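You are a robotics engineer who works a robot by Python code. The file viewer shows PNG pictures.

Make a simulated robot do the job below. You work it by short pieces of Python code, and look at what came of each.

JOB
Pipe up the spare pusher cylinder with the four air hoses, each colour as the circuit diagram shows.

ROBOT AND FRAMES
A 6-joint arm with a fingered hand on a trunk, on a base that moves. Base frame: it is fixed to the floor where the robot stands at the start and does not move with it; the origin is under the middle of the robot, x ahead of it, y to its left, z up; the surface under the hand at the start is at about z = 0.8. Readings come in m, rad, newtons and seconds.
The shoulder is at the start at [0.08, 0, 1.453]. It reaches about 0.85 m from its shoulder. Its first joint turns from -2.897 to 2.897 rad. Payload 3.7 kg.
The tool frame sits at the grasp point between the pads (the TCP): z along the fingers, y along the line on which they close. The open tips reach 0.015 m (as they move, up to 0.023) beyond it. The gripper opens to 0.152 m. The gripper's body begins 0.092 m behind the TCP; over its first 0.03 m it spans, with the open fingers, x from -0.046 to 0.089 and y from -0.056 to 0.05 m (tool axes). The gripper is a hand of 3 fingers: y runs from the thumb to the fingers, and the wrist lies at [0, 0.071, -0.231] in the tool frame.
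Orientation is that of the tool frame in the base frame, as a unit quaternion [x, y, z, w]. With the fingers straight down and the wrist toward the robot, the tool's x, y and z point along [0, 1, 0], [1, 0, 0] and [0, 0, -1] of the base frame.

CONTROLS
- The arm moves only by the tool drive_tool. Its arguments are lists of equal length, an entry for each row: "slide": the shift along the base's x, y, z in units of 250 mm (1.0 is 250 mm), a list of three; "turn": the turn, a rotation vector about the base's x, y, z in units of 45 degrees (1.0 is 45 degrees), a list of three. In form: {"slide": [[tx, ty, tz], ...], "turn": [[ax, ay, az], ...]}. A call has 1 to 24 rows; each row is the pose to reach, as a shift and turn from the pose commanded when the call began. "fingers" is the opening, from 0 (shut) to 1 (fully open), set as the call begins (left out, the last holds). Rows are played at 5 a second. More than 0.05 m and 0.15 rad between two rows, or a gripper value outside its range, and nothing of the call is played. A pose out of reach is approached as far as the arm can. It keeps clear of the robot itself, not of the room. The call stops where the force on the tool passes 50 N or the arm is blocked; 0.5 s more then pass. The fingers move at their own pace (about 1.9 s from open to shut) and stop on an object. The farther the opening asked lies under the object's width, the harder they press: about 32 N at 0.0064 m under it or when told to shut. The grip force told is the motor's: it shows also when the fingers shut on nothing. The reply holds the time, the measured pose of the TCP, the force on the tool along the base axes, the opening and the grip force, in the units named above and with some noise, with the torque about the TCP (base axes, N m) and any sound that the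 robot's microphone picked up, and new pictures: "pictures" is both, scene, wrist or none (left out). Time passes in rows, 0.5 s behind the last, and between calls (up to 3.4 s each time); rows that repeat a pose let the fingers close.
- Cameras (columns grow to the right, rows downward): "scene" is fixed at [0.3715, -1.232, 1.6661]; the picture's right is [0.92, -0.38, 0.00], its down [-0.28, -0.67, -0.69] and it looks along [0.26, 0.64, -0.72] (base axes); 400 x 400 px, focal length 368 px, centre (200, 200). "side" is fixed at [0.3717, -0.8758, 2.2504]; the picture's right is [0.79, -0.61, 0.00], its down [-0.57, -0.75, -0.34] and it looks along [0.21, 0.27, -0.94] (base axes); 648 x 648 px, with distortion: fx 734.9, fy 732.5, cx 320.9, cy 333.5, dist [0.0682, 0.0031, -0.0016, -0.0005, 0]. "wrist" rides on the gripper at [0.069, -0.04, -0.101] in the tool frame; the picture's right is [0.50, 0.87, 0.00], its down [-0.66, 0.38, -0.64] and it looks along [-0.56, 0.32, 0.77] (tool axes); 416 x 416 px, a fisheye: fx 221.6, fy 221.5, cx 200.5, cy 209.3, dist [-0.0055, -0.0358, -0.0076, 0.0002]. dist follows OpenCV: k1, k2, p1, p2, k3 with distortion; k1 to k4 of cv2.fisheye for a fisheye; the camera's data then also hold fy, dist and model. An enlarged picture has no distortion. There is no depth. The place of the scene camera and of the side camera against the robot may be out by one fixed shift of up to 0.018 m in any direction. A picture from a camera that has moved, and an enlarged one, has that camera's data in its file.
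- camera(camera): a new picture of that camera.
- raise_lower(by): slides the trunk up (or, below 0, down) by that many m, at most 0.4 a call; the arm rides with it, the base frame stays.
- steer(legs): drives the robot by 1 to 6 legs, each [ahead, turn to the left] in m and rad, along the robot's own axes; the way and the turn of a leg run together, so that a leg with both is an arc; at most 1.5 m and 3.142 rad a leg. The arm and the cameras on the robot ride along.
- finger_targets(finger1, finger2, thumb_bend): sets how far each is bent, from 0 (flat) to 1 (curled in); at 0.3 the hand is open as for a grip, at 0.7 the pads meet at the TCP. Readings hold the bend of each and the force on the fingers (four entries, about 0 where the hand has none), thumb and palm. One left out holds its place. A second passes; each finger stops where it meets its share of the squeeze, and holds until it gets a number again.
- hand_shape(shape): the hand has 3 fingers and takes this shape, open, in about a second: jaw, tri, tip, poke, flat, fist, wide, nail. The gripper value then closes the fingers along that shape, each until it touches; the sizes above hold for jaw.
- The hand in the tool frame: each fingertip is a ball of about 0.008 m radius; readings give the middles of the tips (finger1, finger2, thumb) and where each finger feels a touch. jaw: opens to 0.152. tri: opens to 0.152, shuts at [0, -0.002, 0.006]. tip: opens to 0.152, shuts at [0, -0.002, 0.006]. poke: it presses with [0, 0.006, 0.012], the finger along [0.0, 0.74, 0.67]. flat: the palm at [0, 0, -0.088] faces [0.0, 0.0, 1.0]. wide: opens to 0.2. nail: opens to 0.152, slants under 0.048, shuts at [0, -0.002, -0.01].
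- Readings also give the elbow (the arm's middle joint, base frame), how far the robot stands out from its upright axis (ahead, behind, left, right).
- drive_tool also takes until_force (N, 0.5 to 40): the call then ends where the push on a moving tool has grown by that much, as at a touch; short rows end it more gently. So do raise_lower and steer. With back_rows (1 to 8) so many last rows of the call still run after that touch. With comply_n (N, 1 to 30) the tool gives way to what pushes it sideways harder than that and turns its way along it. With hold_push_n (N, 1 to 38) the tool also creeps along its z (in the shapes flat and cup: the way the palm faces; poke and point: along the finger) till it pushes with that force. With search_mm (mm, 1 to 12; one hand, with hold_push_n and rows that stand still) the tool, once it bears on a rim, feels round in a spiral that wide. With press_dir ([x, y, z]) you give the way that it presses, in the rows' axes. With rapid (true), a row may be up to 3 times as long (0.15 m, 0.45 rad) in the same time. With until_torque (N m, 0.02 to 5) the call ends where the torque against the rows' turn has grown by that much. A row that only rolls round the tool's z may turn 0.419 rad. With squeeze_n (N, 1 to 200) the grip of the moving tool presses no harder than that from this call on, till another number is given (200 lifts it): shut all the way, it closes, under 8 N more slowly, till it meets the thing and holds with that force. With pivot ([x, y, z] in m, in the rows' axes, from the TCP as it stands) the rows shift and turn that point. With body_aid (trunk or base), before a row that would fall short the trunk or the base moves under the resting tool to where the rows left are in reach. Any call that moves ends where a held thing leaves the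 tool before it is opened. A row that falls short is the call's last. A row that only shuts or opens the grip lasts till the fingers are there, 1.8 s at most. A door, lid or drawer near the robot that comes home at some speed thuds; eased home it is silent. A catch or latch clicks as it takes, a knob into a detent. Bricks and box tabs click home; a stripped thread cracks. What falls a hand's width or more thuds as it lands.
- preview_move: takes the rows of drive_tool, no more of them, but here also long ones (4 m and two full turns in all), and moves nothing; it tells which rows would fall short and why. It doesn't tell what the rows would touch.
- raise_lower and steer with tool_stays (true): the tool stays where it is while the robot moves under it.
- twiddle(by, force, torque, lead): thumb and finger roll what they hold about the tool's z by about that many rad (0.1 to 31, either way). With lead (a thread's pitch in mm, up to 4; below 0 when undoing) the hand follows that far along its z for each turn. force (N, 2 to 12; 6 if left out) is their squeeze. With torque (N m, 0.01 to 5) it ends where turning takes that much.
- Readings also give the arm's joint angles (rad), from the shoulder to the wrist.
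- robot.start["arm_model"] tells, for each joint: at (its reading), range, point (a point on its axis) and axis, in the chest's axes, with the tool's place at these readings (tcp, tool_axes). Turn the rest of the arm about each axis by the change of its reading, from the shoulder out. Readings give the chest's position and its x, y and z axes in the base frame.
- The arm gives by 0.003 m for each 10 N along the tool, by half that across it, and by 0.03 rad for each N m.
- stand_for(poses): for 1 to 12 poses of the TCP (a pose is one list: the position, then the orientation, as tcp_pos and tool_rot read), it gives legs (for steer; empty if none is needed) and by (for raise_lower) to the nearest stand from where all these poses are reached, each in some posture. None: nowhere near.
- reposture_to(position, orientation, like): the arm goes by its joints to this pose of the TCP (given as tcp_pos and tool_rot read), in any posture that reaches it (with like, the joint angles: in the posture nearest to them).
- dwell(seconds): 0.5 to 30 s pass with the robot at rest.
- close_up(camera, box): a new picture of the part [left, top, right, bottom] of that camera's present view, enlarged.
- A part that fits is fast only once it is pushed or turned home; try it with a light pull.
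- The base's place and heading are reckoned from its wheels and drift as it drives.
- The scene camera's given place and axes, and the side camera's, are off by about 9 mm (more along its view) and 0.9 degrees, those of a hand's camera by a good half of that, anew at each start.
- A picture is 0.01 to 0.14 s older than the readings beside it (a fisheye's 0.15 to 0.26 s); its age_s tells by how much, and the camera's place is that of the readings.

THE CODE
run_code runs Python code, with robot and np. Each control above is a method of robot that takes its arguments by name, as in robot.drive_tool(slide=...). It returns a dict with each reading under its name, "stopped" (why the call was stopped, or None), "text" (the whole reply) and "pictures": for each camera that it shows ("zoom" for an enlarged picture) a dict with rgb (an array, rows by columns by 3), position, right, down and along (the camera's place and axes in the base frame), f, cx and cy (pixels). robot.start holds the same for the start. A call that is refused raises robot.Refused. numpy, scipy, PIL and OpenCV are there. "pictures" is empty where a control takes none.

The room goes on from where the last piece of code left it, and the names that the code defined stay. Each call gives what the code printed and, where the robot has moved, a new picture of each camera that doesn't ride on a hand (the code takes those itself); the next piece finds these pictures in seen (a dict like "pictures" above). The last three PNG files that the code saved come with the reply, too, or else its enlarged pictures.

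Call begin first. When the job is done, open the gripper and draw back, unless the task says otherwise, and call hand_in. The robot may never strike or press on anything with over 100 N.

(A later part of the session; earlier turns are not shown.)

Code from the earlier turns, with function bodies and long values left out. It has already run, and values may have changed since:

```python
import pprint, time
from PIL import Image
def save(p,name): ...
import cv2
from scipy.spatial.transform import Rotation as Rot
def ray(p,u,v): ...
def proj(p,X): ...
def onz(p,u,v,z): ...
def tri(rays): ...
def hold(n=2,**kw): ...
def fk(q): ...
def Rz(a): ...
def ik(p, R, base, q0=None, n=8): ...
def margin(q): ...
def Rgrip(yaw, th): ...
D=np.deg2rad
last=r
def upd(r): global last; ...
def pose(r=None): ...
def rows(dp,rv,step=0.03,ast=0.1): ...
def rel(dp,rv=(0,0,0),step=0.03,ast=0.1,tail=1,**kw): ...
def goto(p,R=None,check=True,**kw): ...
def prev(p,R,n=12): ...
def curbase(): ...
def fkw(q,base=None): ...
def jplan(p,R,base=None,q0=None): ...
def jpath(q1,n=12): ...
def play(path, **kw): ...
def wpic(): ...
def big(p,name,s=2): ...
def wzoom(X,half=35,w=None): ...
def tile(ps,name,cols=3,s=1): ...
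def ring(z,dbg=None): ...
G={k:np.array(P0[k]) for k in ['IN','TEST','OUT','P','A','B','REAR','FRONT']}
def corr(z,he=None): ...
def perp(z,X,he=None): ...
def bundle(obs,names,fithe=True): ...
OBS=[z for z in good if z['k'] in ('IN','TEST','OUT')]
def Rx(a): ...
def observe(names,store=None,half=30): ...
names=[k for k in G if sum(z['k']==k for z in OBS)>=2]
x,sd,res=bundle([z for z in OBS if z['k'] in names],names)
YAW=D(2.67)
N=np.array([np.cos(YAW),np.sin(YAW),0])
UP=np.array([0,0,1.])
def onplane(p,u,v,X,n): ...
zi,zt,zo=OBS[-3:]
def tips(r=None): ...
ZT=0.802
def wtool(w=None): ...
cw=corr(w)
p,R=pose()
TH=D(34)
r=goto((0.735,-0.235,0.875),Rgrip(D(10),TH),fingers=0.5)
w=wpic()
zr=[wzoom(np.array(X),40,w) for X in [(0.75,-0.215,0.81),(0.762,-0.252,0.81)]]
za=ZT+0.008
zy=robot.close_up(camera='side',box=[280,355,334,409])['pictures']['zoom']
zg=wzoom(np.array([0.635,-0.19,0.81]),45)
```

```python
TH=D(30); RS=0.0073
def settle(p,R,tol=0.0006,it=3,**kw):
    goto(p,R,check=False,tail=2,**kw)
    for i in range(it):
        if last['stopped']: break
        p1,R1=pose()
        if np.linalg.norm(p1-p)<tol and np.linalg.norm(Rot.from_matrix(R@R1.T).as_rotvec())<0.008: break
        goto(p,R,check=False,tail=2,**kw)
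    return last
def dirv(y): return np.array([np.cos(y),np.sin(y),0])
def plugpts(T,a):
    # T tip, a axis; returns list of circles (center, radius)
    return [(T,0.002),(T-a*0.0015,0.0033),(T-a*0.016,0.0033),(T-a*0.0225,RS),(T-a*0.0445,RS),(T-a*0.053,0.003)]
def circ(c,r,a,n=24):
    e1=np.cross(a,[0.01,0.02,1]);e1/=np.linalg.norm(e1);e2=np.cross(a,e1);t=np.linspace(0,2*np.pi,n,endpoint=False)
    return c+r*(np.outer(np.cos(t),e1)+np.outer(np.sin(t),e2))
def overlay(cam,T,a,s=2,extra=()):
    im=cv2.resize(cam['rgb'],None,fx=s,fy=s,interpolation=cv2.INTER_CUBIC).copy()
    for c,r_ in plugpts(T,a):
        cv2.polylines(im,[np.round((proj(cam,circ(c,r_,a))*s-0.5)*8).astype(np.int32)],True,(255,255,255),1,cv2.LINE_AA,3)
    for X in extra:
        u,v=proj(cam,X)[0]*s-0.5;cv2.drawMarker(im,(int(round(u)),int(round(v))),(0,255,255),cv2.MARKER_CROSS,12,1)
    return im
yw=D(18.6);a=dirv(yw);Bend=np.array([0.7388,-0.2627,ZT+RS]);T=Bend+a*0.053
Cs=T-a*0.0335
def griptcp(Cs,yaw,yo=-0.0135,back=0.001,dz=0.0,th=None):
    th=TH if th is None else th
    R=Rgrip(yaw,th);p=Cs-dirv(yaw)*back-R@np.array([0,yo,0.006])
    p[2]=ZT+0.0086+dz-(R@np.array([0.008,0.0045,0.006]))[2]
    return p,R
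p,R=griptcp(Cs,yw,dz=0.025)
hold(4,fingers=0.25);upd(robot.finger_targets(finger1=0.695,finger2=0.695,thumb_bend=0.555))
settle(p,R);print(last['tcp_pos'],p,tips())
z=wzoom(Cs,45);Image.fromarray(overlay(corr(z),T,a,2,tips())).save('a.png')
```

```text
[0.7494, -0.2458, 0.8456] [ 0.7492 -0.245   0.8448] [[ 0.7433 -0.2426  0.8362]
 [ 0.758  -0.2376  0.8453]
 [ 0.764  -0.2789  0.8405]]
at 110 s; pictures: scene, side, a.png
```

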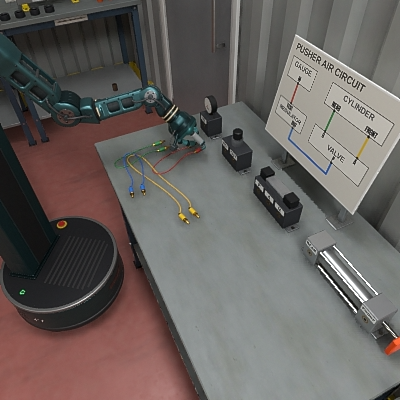

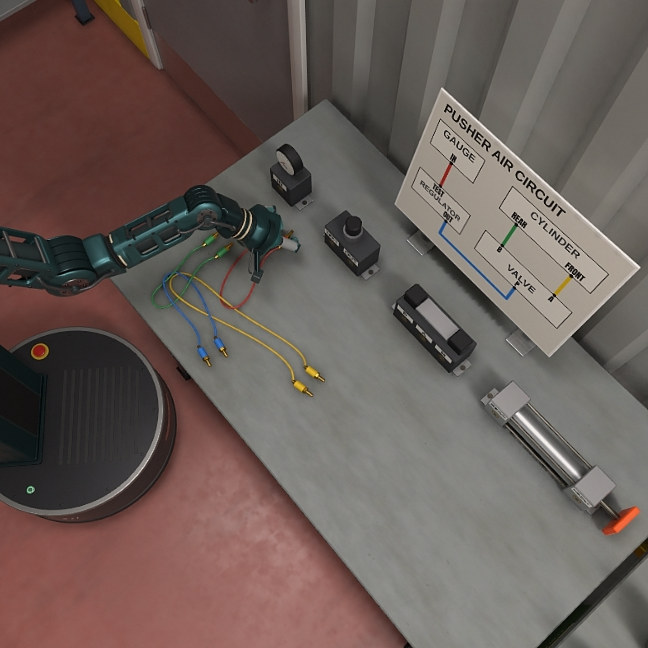

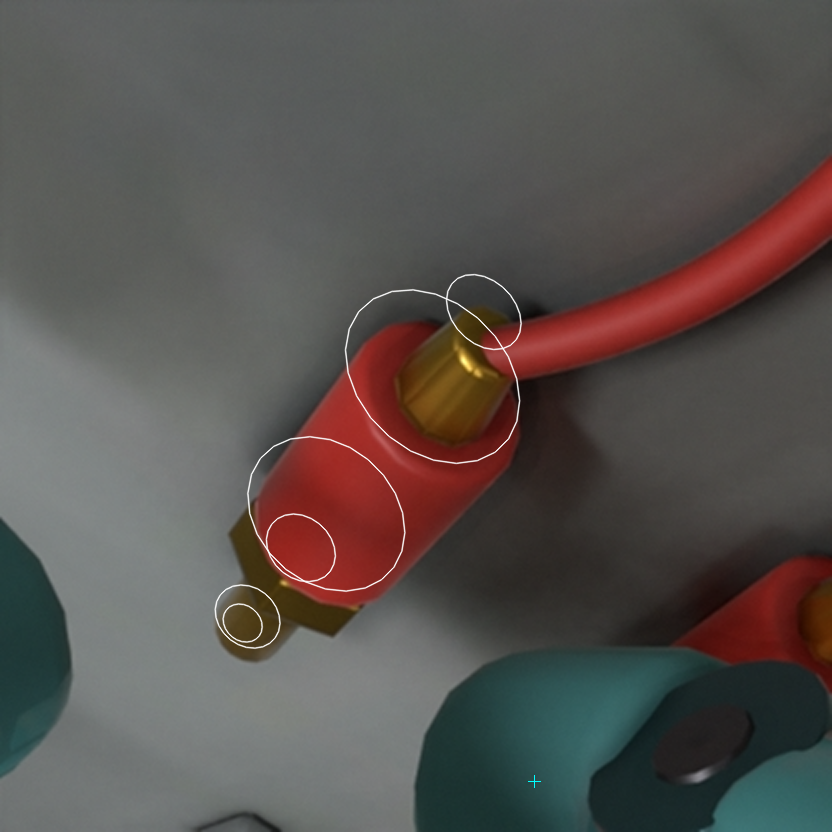

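```python
c1=corr(zr[1]);c2=corr(z)
print(tri([ray(c1,323/1.5,188/1.5),ray(c2,482/2,343/2)]),tri([ray(c1,239/1.5,457/1.5),ray(c2,247/2,637/2)]))
for h in [0.8093,0.811,0.812]:
    print(h,onz(c2,482/2,343/2,h),onz(c2,247/2,637/2,h),onz(c1,323/1.5,188/1.5,h),onz(c1,239/1.5,457/1.5,h))
# reading noise
ps=[];cs=[]
for i in range(6):
    r=upd(robot.dwell(seconds=0.5));w=wpic();ps.append(r['tcp_pos']);cs.append(np.r_[w['position'],w['along']])
print(np.array(ps));print(np.array(cs))
```

```text
(array([ 0.7365, -0.2633,  0.8132]), [0.0007, 0.0007]) (array([ 0.7839, -0.2474,  0.8133]), [0.0004, 0.0004])
0.8093 [ 0.7411 -0.2606  0.8093] [ 0.7905 -0.244   0.8093] [ 0.7396 -0.2625  0.8093] [ 0.789  -0.2459  0.8093]
0.811 [ 0.7395 -0.2616  0.811 ] [ 0.788  -0.2454  0.811 ] [ 0.7378 -0.263   0.811 ] [ 0.7865 -0.2466  0.811 ]
0.812 [ 0.7385 -0.2622  0.812 ] [ 0.7865 -0.2462  0.812 ] [ 0.7368 -0.2632  0.812 ] [ 0.785 -0.247  0.812]
[[ 0.7495 -0.2457  0.8457]
 [ 0.7494 -0.2457  0.8456]
 [ 0.7495 -0.2457  0.8457]
 [ 0.7495 -0.2457  0.8457]
 [ 0.7495 -0.2457  0.8457]
 [ 0.7495 -0.2457  0.8457]]
[[ 0.6588 -0.3179  0.9002  0.7173  0.58   -0.3862]
 [ 0.6588 -0.3179  0.9002  0.7173  0.5801 -0.3862]
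 [ 0.6588 -0.3179  0.9002  0.7173  0.5801 -0.3862]
 [ 0.6588 -0.3179  0.9002  0.7173  0.58   -0.3862]
 [ 0.6588 -0.3179  0.9002  0.7173  0.5801 -0.3862]
 [ 0.6588 -0.3179  0.9002  0.7173  0.5801 -0.3862]]
at 113 s; pictures: scene, side
```

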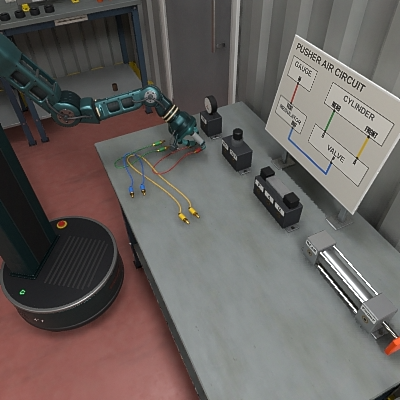

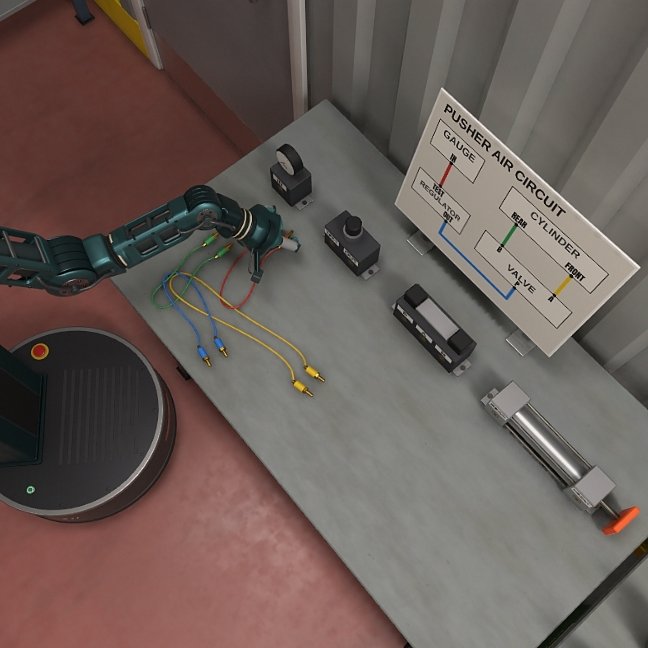

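```python
Bend=np.array([0.738,-0.2624,0.8115]);T=Bend+a*0.052;Cs=Bend+a*0.019
p,R=griptcp(Cs,yw,dz=0.004)
settle(p,R,step=0.01);print(last['tcp_pos'],last['ft_force'],last['finger forces'])
r=rel((0,0,-0.008),step=0.001,until_force=1.5,tail=0)
r=upd(robot.dwell(seconds=0.5));print(r['text']);print(tips())
z=wzoom(Cs,45);Image.fromarray(overlay(corr(z),T,a,2,tips())).save('a.png')
save(robot.close_up(camera='scene',box=[175,125,225,175])['pictures']['zoom'],'b.png')
```

```text
[0.7487, -0.2462, 0.8238] [0.8, -0.2, -0.2] [0.1, 0.0, 0.1, 0.0, 0.0, 0.0]
STOPPED: stopped in row 8: the force on the tool changed by as much as was asked; the commanded pose now lies on the row's line, as far along as the tool got
time: 118.5
tcp_pos: [0.7483, -0.2471, 0.8184]
tool_rot: [-0.155, 0.953, 0.043, 0.257]
ft_force: [0.6, -1.0, 1.8]
mean force: [0.85, -0.08, 1.95]
ft_torque: [0.0, -0.01, 0.0]
opening: 0.0275
gripper_force: 0.9
shape: fingers
bend: [0.69, 0.69, 0.55]
finger forces: [2.2, 0.1, 0.0, 0.0, 0.1, 0.0]
fingertips: [[0.0088, 0.005, 0.0058], [-0.0092, 0.005, 0.0056], [0.0011, -0.0365, 0.0063]]
touch: [[0.0102, 0.0005, 0.0156], -, -]
joint angles: [-0.367, 0.447, 0.0, 1.206, -0.452, -0.922, -1.778]
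elbow: [0.3576, -0.1613, 1.0334]
trunk travel left (down, up): [-0.685, 0.155]
robot x, y, heading: [0.1182, -0.0802, -0.586]
stands out: [0.673, 0.268, 0.304, 0.304]
chest position: [0.1158, -0.0771, 1.3237]
chest axes: [[0.8335, -0.5525, 0.0001], [0.5525, 0.8335, 0.0], [-0.0001, 0.0001, 1.0]]
[[ 0.7423 -0.2438  0.809 ]
 [ 0.7569 -0.2389  0.8182]
 [ 0.762  -0.281   0.8123]]
at 118 s; pictures: scene, side, a.png, b.png
```

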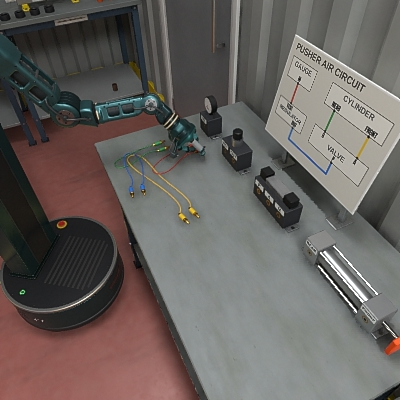

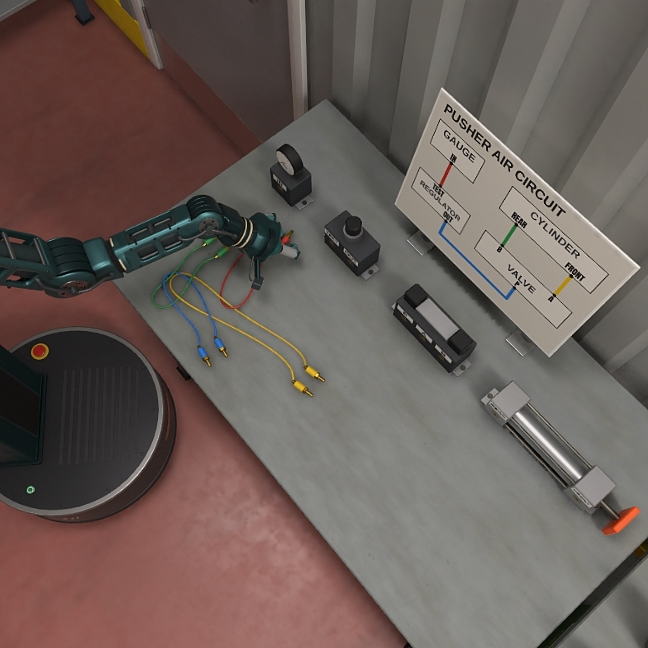

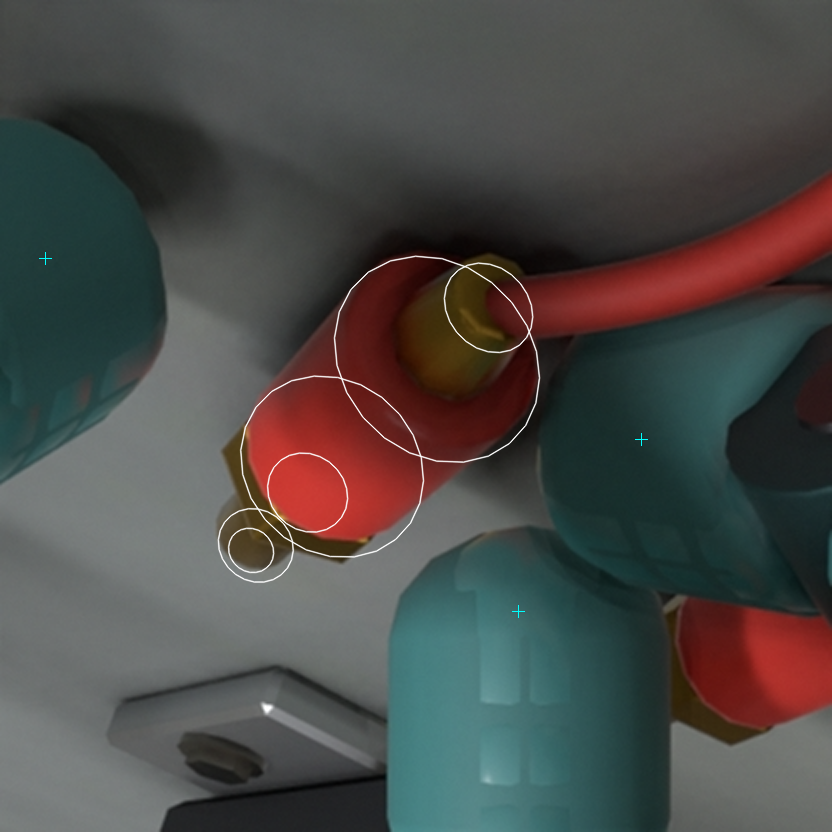

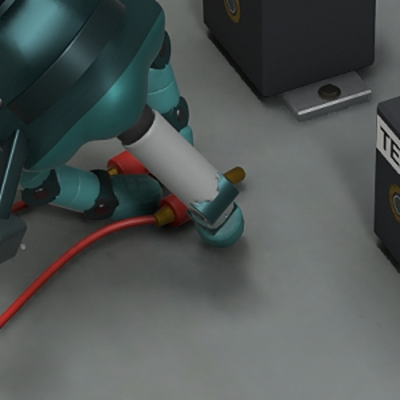

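```python
def st(r=None):
    r=r or last
    print('p',r['tcp_pos'],'F',r.get('mean force',r['ft_force']),'T',r['ft_torque'],'grip',r['gripper_force'],'bend',r['bend'],'ff',r['finger forces'],'\n  tips',r['fingertips'],'touch',r.get('touch'))
r=upd(robot.finger_targets(thumb_bend=0.62));st()
r=upd(robot.finger_targets(finger1=0.71,finger2=0.71,thumb_bend=0.68));st()
r=upd(robot.dwell(seconds=0.5));st()
z=wzoom(Cs,45);Image.fromarray(overlay(corr(z),T,a,2,tips())).save('a.png')
```

```text
p [0.7463, -0.2465, 0.8185] F [-0.1, 0.02, 1.94] T [0.01, -0.01, -0.01] grip 1.6 bend [0.69, 0.69, 0.62] ff [3.0, 0.1, 0.0, 0.1, 0.0, 0.0] 
  tips [[0.0093, 0.0049, 0.0064], [-0.0092, 0.005, 0.0056], [0.0006, -0.0233, 0.0061]] touch [[0.01, 0.0, 0.0156], None, None]
p [0.7469, -0.2473, 0.8244] F [-0.54, -1.13, 6.08] T [0.02, -0.05, 0.0] grip 19.2 bend [0.68, 0.72, 0.68] ff [11.1, 12.1, 0.0, 0.0, 15.0, 0.0] 
  tips [[0.0115, 0.0058, 0.0068], [-0.0032, 0.0019, 0.0022], [0.0004, -0.0104, 0.0055]] touch [[0.0106, 0.0011, 0.0126], [-0.0019, -0.0022, 0.0089], [0.0031, -0.0088, 0.01]]
p [0.7468, -0.2474, 0.8243] F [-1.29, -0.69, 8.24] T [-0.02, -0.05, 0.0] grip 19.4 bend [0.68, 0.73, 0.68] ff [11.1, 12.1, 0.0, 0.0, 15.3, 0.0] 
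  tips [[0.0098, 0.0057, 0.0066], [-0.0032, 0.0019, 0.0022], [0.0004, -0.0104, 0.0055]] touch [[0.0092, 0.0008, 0.0109], [-0.0022, -0.0014, 0.0098], [0.0038, -0.0081, 0.0098]]
at 122 s; pictures: scene, side, a.png
```

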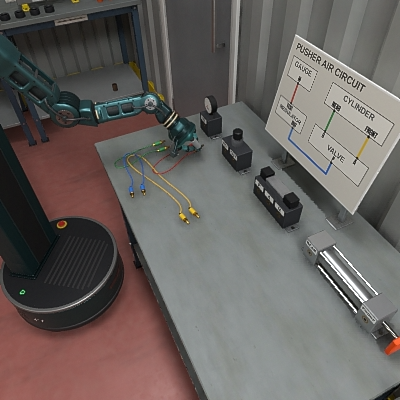

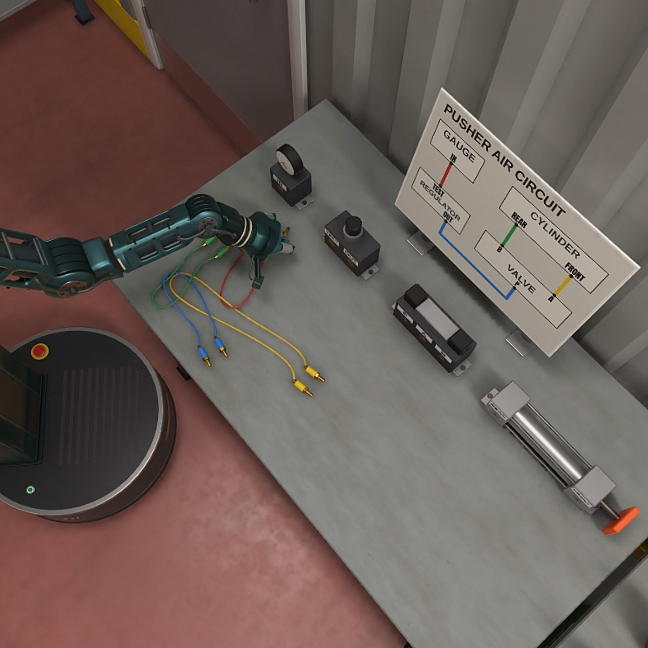

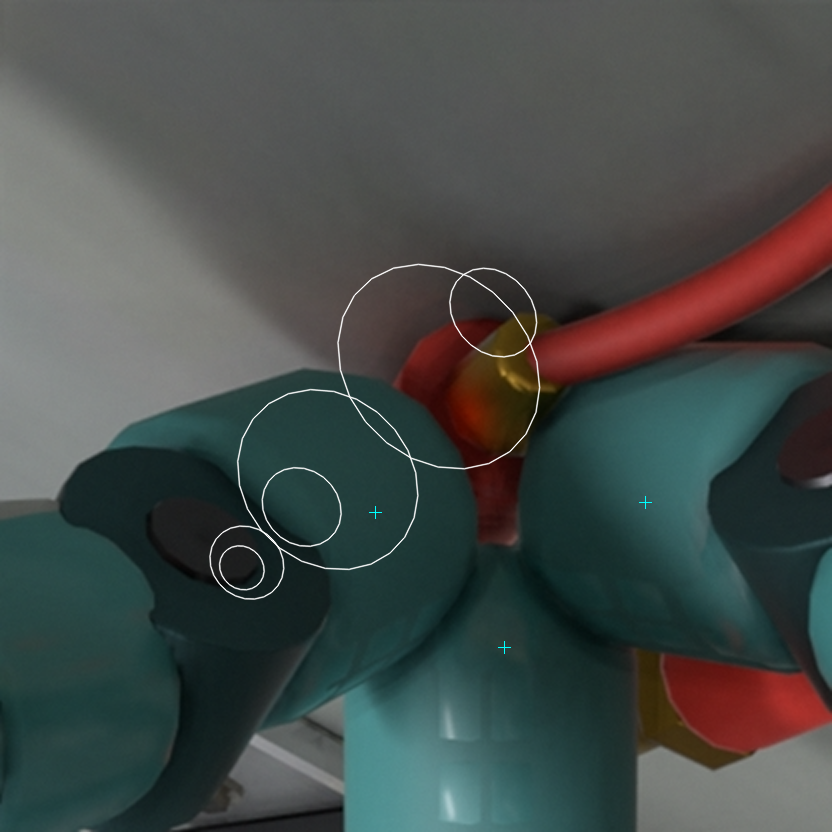

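```python
from scipy.optimize import minimize
r=upd(robot.finger_targets(thumb_bend=0.555))
r=upd(robot.finger_targets(finger1=0.695,finger2=0.695))
rel((0,0,0.035),step=0.01);upd(robot.dwell(seconds=0.5))
PARTS=[('b',[(0.0,0.0022),(0.0013,0.0033),(0.016,0.0033)]),('h',[(0.016,0.0076),(0.0222,0.0076)]),('s',[(0.0222,0.0071),(0.0433,0.0071),(0.0442,0.0063)]),('b',[(0.0442,0.0041),(0.0525,0.003)])]
HUE=dict(red=(0,9),green=(68,18),blue=(108,12),yellow=(23,7))
def classes(rgb,col):
    hsv=cv2.cvtColor(cv2.GaussianBlur(rgb,(0,0),0.7),cv2.COLOR_RGB2HSV).astype(float);h,s,v=hsv[...,0],hsv[...,1],hsv[...,2]
    dh=lambda c:np.abs((h-c+90)%180-90)
    sl=(dh(HUE[col][0])<HUE[col][1])&(s>95)&(v>20)
    br=(dh(21)<10)&(s>85)&(v>20)&(~sl if col!='yellow' else True)
    fin=((dh(90)<8)&(s>50))&~sl
    return sl.astype(np.float32),br.astype(np.float32),(~fin).astype(np.float32)
def render(cam,T,a,shape):
    ms=np.zeros(shape,np.uint8);mb=np.zeros(shape,np.uint8)
    parts=PARTS if (cam['position']-(T-a*0.033))@a<0 else PARTS[::-1]
    for k,cs in parts:
        uv=proj(cam,np.concatenate([circ(T-a*s_,r_,a,16) for s_,r_ in cs]))-0.5
        hull=cv2.convexHull(np.round(uv*16).astype(np.int32))
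        cv2.fillConvexPoly(ms,hull,255 if k=='s' else 0,cv2.LINE_AA,4);cv2.fillConvexPoly(mb,hull,0 if k=='s' else 255,cv2.LINE_AA,4)
    return ms.astype(np.float32)/255,mb.astype(np.float32)/255
def axis(y,pi): return np.array([np.cos(y)*np.cos(pi),np.sin(y)*np.cos(pi),np.sin(pi)])
def fitplug(cams,col,C,yaw,pitch=0.,free='xyw',prior=None):
    # C sleeve centre (33.2 mm behind tip). free: subset of x y z w(yaw) p(pitch)
    cl=[classes(c['rgb'],col) for c in cams]
    x0=np.r_[C,yaw,pitch];idx=['xyzwp'.index(k) for k in free];sc=np.array([0.001,0.001,0.001,0.04,0.04])
    def unpack(v):
        x=x0.copy();x[idx]+=v*sc[idx];a=axis(x[3],x[4]);return x,x[:3]+a*0.0332,a
    def cost(v,bl):
        x,T,a=unpack(v);e=0
        for c,(sl,br,wt) in zip(cams,cl):
            ms,mb=render(c,T,a,sl.shape);u=np.clip(sl+br,0,1)
            ds=[(ms+mb-u)*wt]+([] if col=='yellow' else [(ms-sl)*wt*0.7,(mb-br)*wt*0.7])
            k=(c['f']/((x[:3]-c['position'])@c['along'])*0.001)**2
            for d in ds:
                if bl>0: d=cv2.GaussianBlur(cv2.resize(d,None,fx=0.25,fy=0.25,interpolation=cv2.INTER_AREA),(0,0),bl/4)*4
                e+=float((d*d).sum())/k
        return e+(prior(x) if prior else 0)
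    v=np.zeros(len(idx))
    for bl,s_ in [(14,4.),(2,1.)]:
        v=minimize(cost,v,args=(bl,),method='Nelder-Mead',options=dict(initial_simplex=np.vstack([v,v+np.eye(len(idx))*s_]),xatol=0.03,fatol=0.02,maxfev=120*len(idx))).x
    x,T,a=unpack(v);return x,T,a
def plugpts(T,a): return [(T-a*s_,r_) for s_,r_ in [(0,0.0022),(0.016,0.0033),(0.0222,0.0071),(0.044,0.0071),(0.0525,0.003)]]
z1=corr(wzoom(Cs,45))
t0=time.time();x,T,a=fitplug([z1],'red',np.r_[Cs[:2],0.810],yw);print(x,np.rad2deg(x[3]),time.time()-t0)
x,T,a=fitplug([z1],'red',x[:3],x[3],free='xyzwp');print(x,np.rad2deg(x[3:]))
Image.fromarray(overlay(z1,T,a,2,tips())).save('a.png')
```

```text
[ 0.7622 -0.2572  0.81    0.1963  0.    ] 11.244604169642448 0.2806262969970703
[ 0.6418 -0.302   0.9218  0.6325 -0.6054] [ 36.2402 -34.6843]
at 126 s; pictures: scene, side, a.png
```

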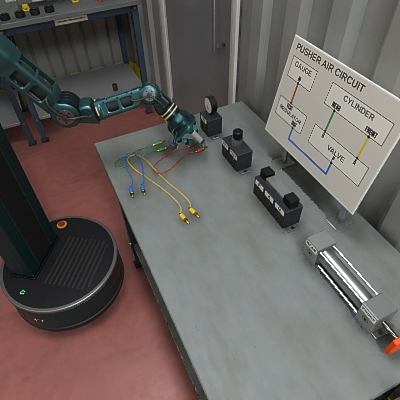

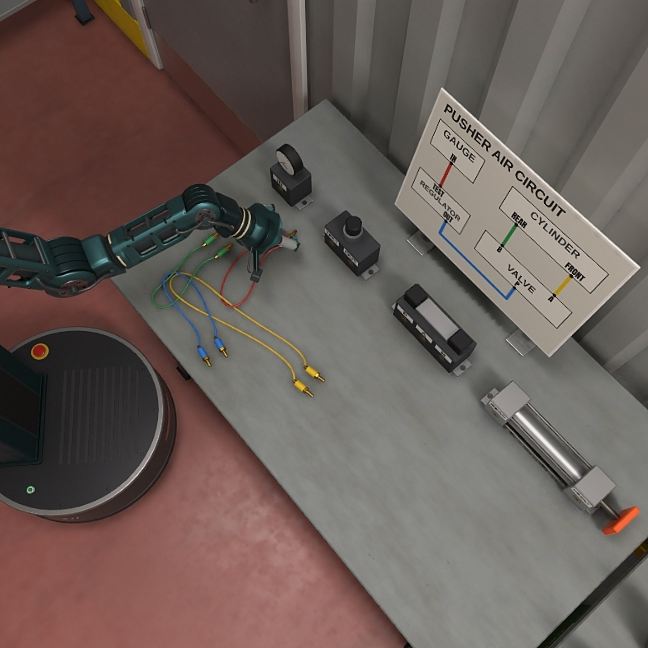

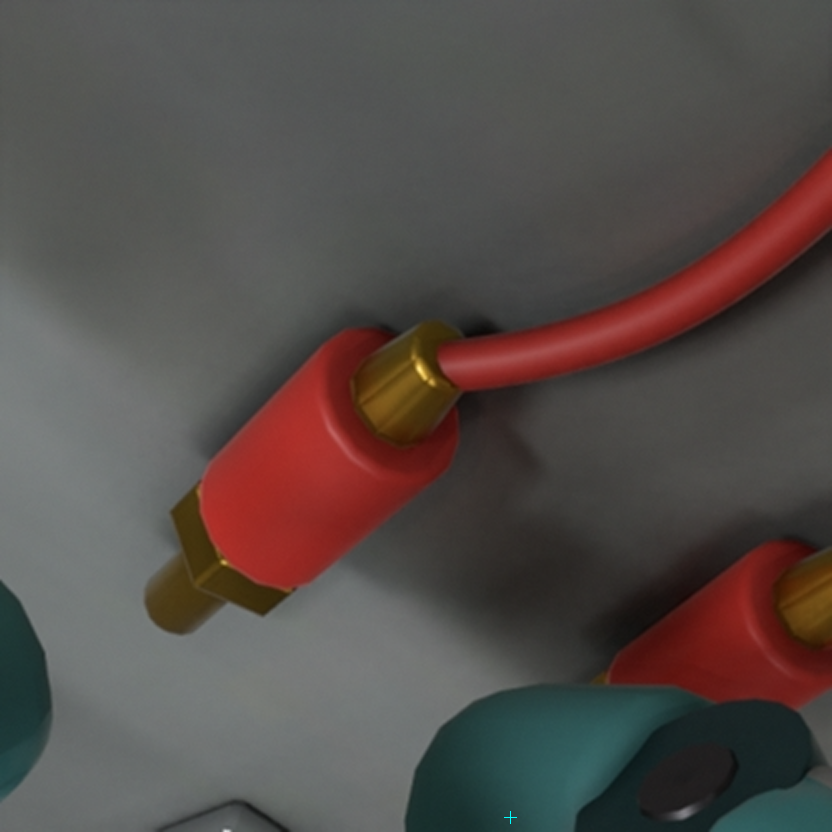

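```python
def fitplug(cams,col,C,yaw,pitch=0.,free='xyw',prior=None,coarse=True):
    cl=[classes(c['rgb'],col) for c in cams]
    x0=np.r_[C,yaw,pitch];idx=['xyzwp'.index(k) for k in free];sc=np.array([0.001,0.001,0.001,0.04,0.04])
    ks=[(c['f']/((np.array(C)-c['position'])@c['along'])*0.001)**2 for c in cams]
    def unpack(v):
        x=x0.copy();x[idx]+=v*sc[idx];a=axis(x[3],x[4]);return x,x[:3]+a*0.0332,a
    def cost(v,bl):
        x,T,a=unpack(v);e=0
        for c,k,(sl,br,wt) in zip(cams,ks,cl):
            ms,mb=render(c,T,a,sl.shape);u=np.clip(sl+br,0,1)
            ds=[(ms+mb-u)*wt]+([] if col=='yellow' else [(ms-sl)*wt*0.7,(mb-br)*wt*0.7])
            for d in ds:
                if bl>2: d=cv2.GaussianBlur(cv2.resize(d,None,fx=0.25,fy=0.25,interpolation=cv2.INTER_AREA),(0,0),bl/4)*4
                else: d=cv2.GaussianBlur(d,(0,0),bl)
                e+=float((d*d).sum())/k
        return e+(prior(x) if prior else 0)
    v=np.zeros(len(idx))
    for bl,s_ in ([(14,4.)] if coarse else [])+[(2,1.),(1.5,0.7)]:
        v=minimize(cost,v,args=(bl,),method='Nelder-Mead',options=dict(initial_simplex=np.vstack([v,v+np.eye(len(idx))*s_]),xatol=0.03,fatol=0.02,maxfev=120*len(idx))).x
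    x,T,a=unpack(v);return x,T,a
x,T,a=fitplug([z1],'red',np.r_[Cs[:2],0.810],yw);print(x,np.rad2deg(x[3]))
x5,T5,a5=fitplug([z1],'red',x[:3],x[3],free='xyzwp',coarse=False);print(x5,np.rad2deg(x5[3:]))
TH=D(20)
p,R=griptcp(x[:3],x[3],back=-0.001,dz=0.02)
settle(p,R);upd(robot.dwell(seconds=0.5))
z2=corr(wzoom(x[:3],40))
xx,T,a=fitplug([z2],'red',x[:3],x[3],coarse=False);print(xx,np.rad2deg(xx[3]))
xx,T,a=fitplug([z1,z2],'red',x[:3],x[3],free='xyzw',coarse=False);print(xx,np.rad2deg(xx[3]))
tile([overlay(z1,T,a,1.5),overlay(z2,T,a,1.5)],'a.png')
```

```text
[ 0.7624 -0.2571  0.81    0.1965  0.    ] 11.256659521445103
[ 0.7652 -0.2556  0.8074  0.1943  0.0098] [11.1333  0.5609]
[ 0.7624 -0.2574  0.81    0.1926  0.    ] 11.034060843443998
[ 0.7629 -0.257   0.8095  0.1956  0.    ] 11.204702357342004
at 129 s; pictures: scene, side, a.png
```

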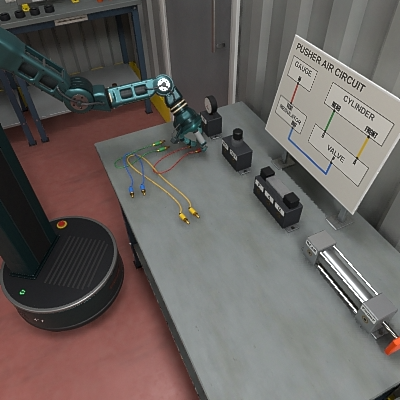

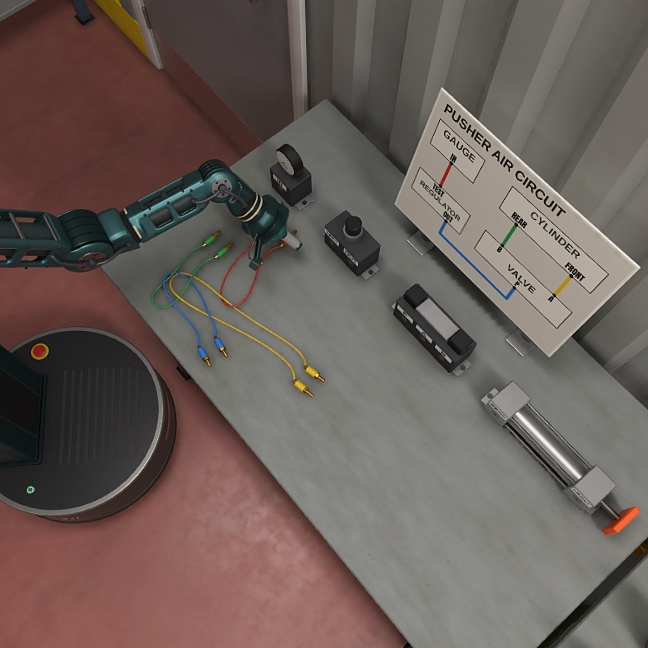

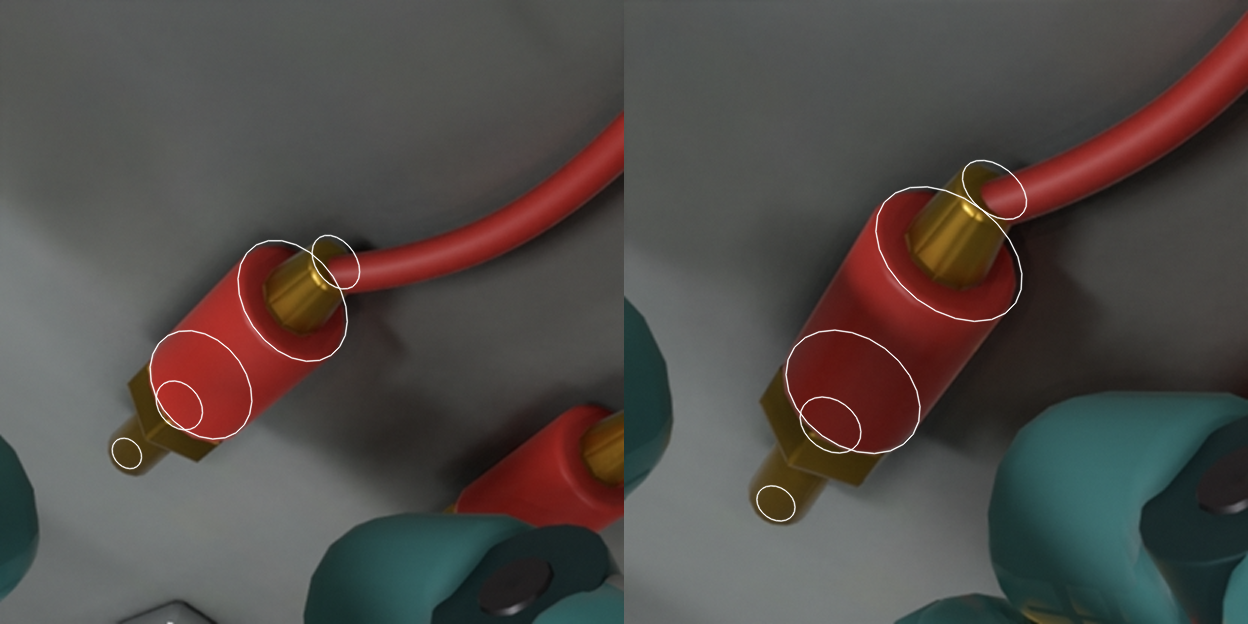

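```python
ZA=0.8095
x=xx.copy()
p,R=griptcp(x[:3],x[3],back=-0.001,dz=0.004,yo=-0.013)
settle(p,R,step=0.01)
r=rel((0,0,-0.008),step=0.001,until_force=1.2,tail=0)
r=upd(robot.dwell(seconds=0.5));st()
def inplug(X,x):
    a=axis(x[3],0);l=np.array([-a[1],a[0],0]);return (np.array(X)-x[:3])@np.array([a,l,UP]).T*1000
print(inplug(tips(),x))
for tb in [0.605,0.62,0.63]:
    r=upd(robot.finger_targets(thumb_bend=tb));st();print(inplug(tips(),x))
    if r['finger forces'][4]>6: break
z3=corr(wzoom(x[:3],45));Image.fromarray(overlay(z3,T,a,2,tips())).save('a.png')
```

```text
STOPPED: stopped in row 8: the force on the tool changed by as much as was asked; the commanded pose now lies on the row's line, as far along as the tool got
p [0.7571, -0.2449, 0.8192] F [0.1, -0.54, 2.34] T [-0.01, -0.01, -0.02] grip 1.5 bend [0.68, 0.69, 0.55] ff [2.5, 0.1, 0.0, 0.1, 0.0, 0.0] 
  tips [[0.0087, 0.0054, 0.0074], [-0.0094, 0.005, 0.0061], [0.0001, -0.0375, 0.0062]] touch [[0.0093, -0.0001, 0.0177], None, None]
[[ -8.8883  18.444   -0.2882]
 [  7.6421  18.0059   7.196 ]
 [ -1.3327 -24.4736   3.8111]]
p [0.7583, -0.2448, 0.817] F [-0.33, -0.19, 1.14] T [-0.02, 0.0, 0.02] grip 0.6 bend [0.69, 0.69, 0.6] ff [1.2, 0.0, 0.1, 0.0, 0.0, 0.1] 
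  tips [[0.0077, 0.0052, 0.0059], [-0.0094, 0.005, 0.0061], [0.0002, -0.0271, 0.0071]] touch [[0.0084, 0.0007, 0.0154], None, None]
[[ -7.2894  18.1092  -0.7237]
 [  8.8337  17.8716   4.9755]
 [  0.0929 -14.2078   0.7233]]
p [0.7579, -0.2447, 0.8175] F [0.0, -0.02, 1.45] T [-0.03, -0.01, 0.02] grip 1.0 bend [0.7, 0.69, 0.62] ff [2.4, 0.0, 0.0, 0.0, 0.6, 0.0] 
  tips [[0.0071, 0.0035, 0.0073], [-0.0094, 0.005, 0.0061], [0.0001, -0.0242, 0.0057]] touch [[0.0067, -0.0012, 0.0132], None, [0.0016, -0.0162, 0.0072]]
[[ -6.6208  16.583   -1.332 ]
 [  8.4607  18.0475   5.4755]
 [ -0.6616 -11.1314   2.5729]]
p [0.7584, -0.2448, 0.8174] F [-0.19, 0.04, 1.97] T [-0.05, 0.01, 0.01] grip 1.1 bend [0.7, 0.68, 0.64] ff [0.0, 0.0, 0.0, 0.0, 2.2, 0.0] 
  tips [[0.0064, 0.003, 0.0075], [-0.0094, 0.0061, 0.0068], [-0.0007, -0.0256, 0.0096]] touch [None, None, [0.0047, -0.0269, 0.0179]]
[[ -5.4066  15.8844  -1.3862]
 [  9.1815  18.9508   4.7394]
 [  1.9164 -12.7323  -0.901 ]]
at 137 s; pictures: scene, side, a.png
```

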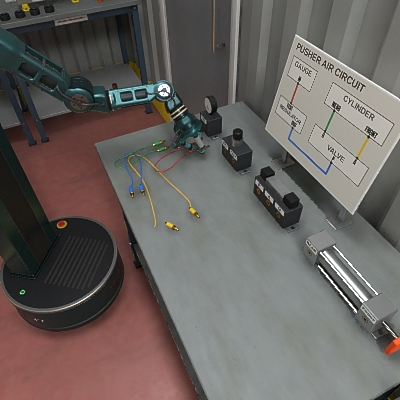

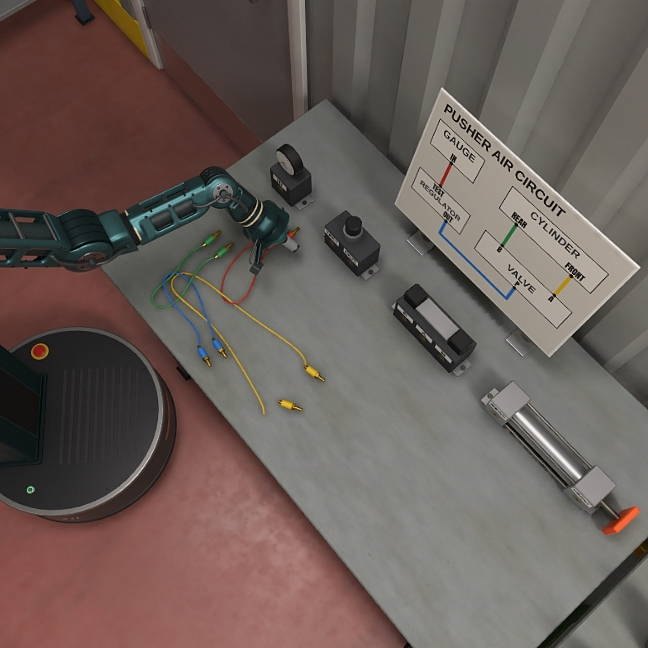

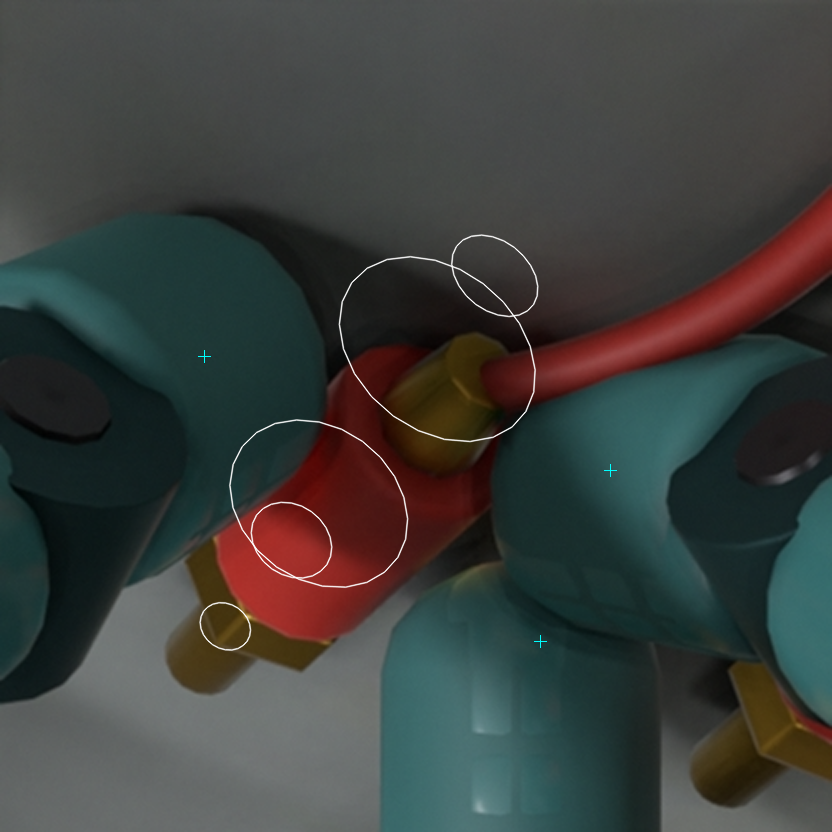

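```python
print(last['text'])
p1=robot.close_up(camera='side',box=[140,210,360,430])['pictures']['zoom'];save(p1,'a.png')
r=upd(robot.dwell(seconds=1.0));print(r['text'])
p2=robot.close_up(camera='side',box=[140,210,360,430])['pictures']['zoom'];save(p2,'b.png')
save(robot.close_up(camera='side',box=[240,360,330,450])['pictures']['zoom'],'c.png')
```

```text
time: 136.3
tcp_pos: [0.7584, -0.2448, 0.8174]
tool_rot: [-0.095, 0.98, 0.017, 0.175]
ft_force: [-0.4, 0.0, 2.1]
mean force: [-0.19, 0.04, 1.97]
ft_torque: [-0.05, 0.01, 0.01]
opening: 0.0142
gripper_force: 1.1
shape: fingers
bend: [0.7, 0.68, 0.64]
finger forces: [0.0, 0.0, 0.0, 0.0, 2.2, 0.0]
fingertips: [[0.0064, 0.003, 0.0075], [-0.0094, 0.0061, 0.0068], [-0.0007, -0.0256, 0.0096]]
touch: [-, -, [0.0047, -0.0269, 0.0179]]
joint angles: [-0.443, 0.621, 0.0, 0.96, -0.625, -1.101, -1.625]
elbow: [0.4076, -0.1527, 1.0696]
trunk travel left (down, up): [-0.685, 0.155]
robot x, y, heading: [0.1182, -0.0802, -0.586]
stands out: [0.673, 0.268, 0.304, 0.304]
chest position: [0.1164, -0.0769, 1.3237]
chest axes: [[0.8336, -0.5524, 0.0002], [0.5524, 0.8336, 0.0], [-0.0001, 0.0001, 1.0]]
time: 141.4
tcp_pos: [0.7579, -0.2448, 0.8172]
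tool_rot: [-0.095, 0.98, 0.017, 0.174]
ft_force: [-1.3, 0.1, 2.9]
mean force: [-0.06, -0.09, 1.6]
ft_torque: [-0.01, 0.03, 0.01]
opening: 0.0143
gripper_force: 1.1
shape: fingers
bend: [0.69, 0.69, 0.63]
finger forces: [2.0, 0.1, 0.0, 0.0, 0.0, 0.0]
fingertips: [[0.0105, 0.0056, 0.0056], [-0.0093, 0.0047, 0.0058], [-0.0002, -0.0223, 0.0059]]
touch: [[0.0111, 0.0007, 0.0151], -, -]
joint angles: [-0.443, 0.621, 0.0, 0.96, -0.623, -1.101, -1.625]
elbow: [0.4034, -0.1522, 1.0678]
trunk travel left (down, up): [-0.685, 0.155]
robot x, y, heading: [0.1182, -0.0802, -0.586]
stands out: [0.673, 0.268, 0.304, 0.304]
chest position: [0.1162, -0.0769, 1.3237]
chest axes: [[0.8335, -0.5525, 0.0003], [0.5525, 0.8335, 0.0001], [-0.0003, 0.0001, 1.0]]
at 142 s; pictures: scene, side, a.png, b.png, c.png
```

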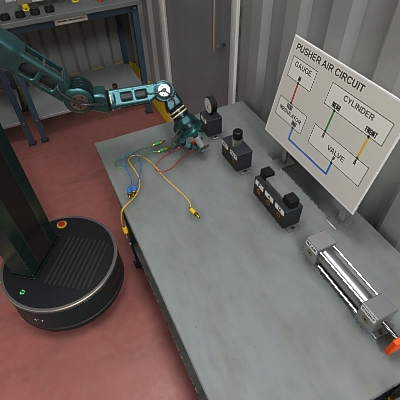

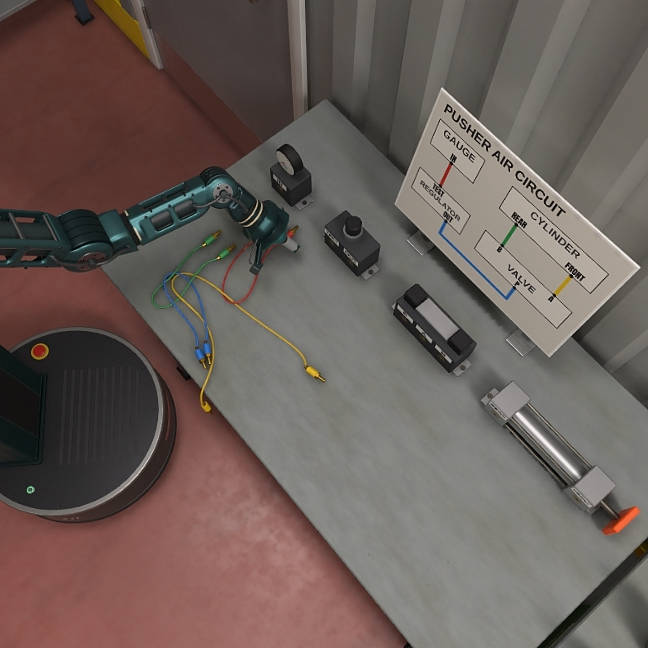

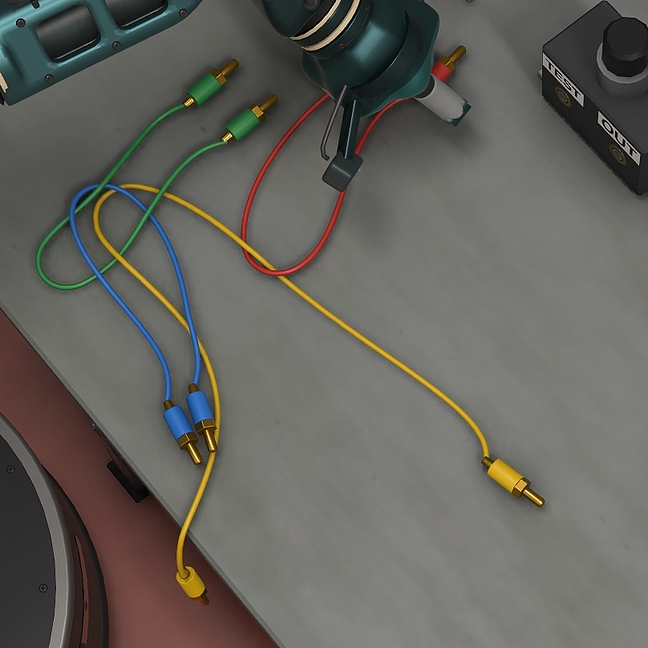

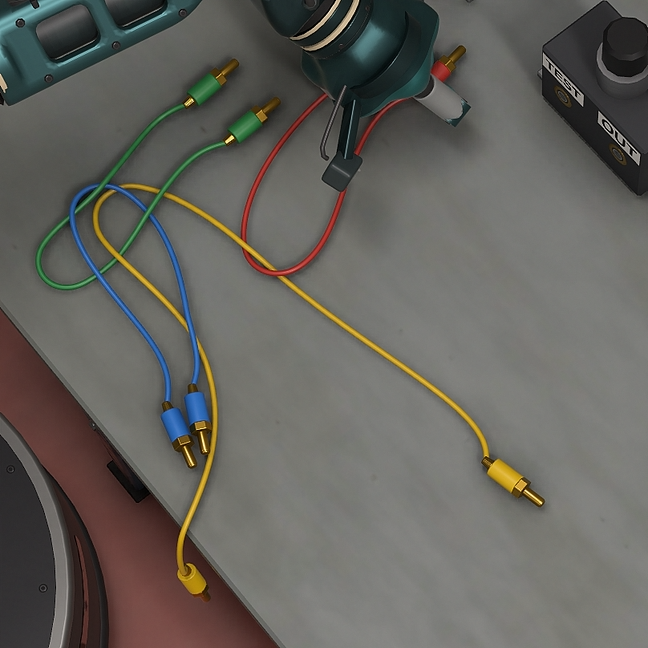

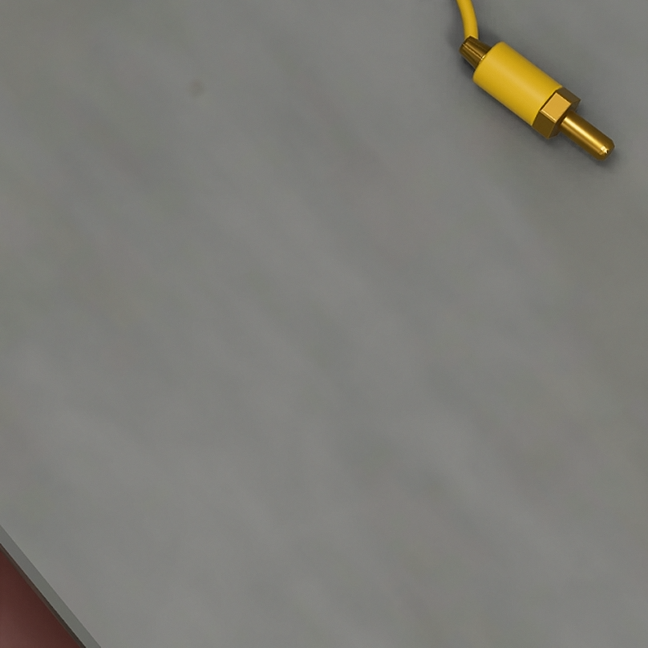

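```python
r=rel((0,0,0.002),tail=0)
r=upd(robot.finger_targets(finger1=0.67,finger2=0.67,thumb_bend=0.56))
r=rel((0,0,0.07),step=0.02,fingers=0.3)
p1=robot.close_up(camera='side',box=[140,210,360,430])['pictures']['zoom']
r=upd(robot.dwell(seconds=2.0));st()
p2=robot.close_up(camera='side',box=[140,210,360,430])['pictures']['zoom'];save(p2,'a.png')
d=np.abs(cv2.GaussianBlur(p1['rgb'],(0,0),1.5).astype(int)-cv2.GaussianBlur(p2['rgb'],(0,0),1.5)).max(2);print((d>20).sum())
Image.fromarray(np.clip(d*5,0,255).astype(np.uint8)).save('b.png')
save(robot.close_up(camera='scene',box=[95,170,175,250])['pictures']['zoom'],'c.png')
```

```text
p [0.7583, -0.2459, 0.8883] F [-0.04, 0.15, -0.02] T [-0.01, 0.01, -0.03] grip 0.0 bend [0.58, 0.58, 0.58] ff [0.0, 0.1, 0.1, 0.0, 0.0, 0.1] 
  tips [[0.0268, 0.0171, 0.0059], [-0.0273, 0.0164, 0.0057], [-0.0003, -0.0306, 0.0069]] touch None
66
at 148 s; pictures: scene, side, a.png, b.png, c.png
```

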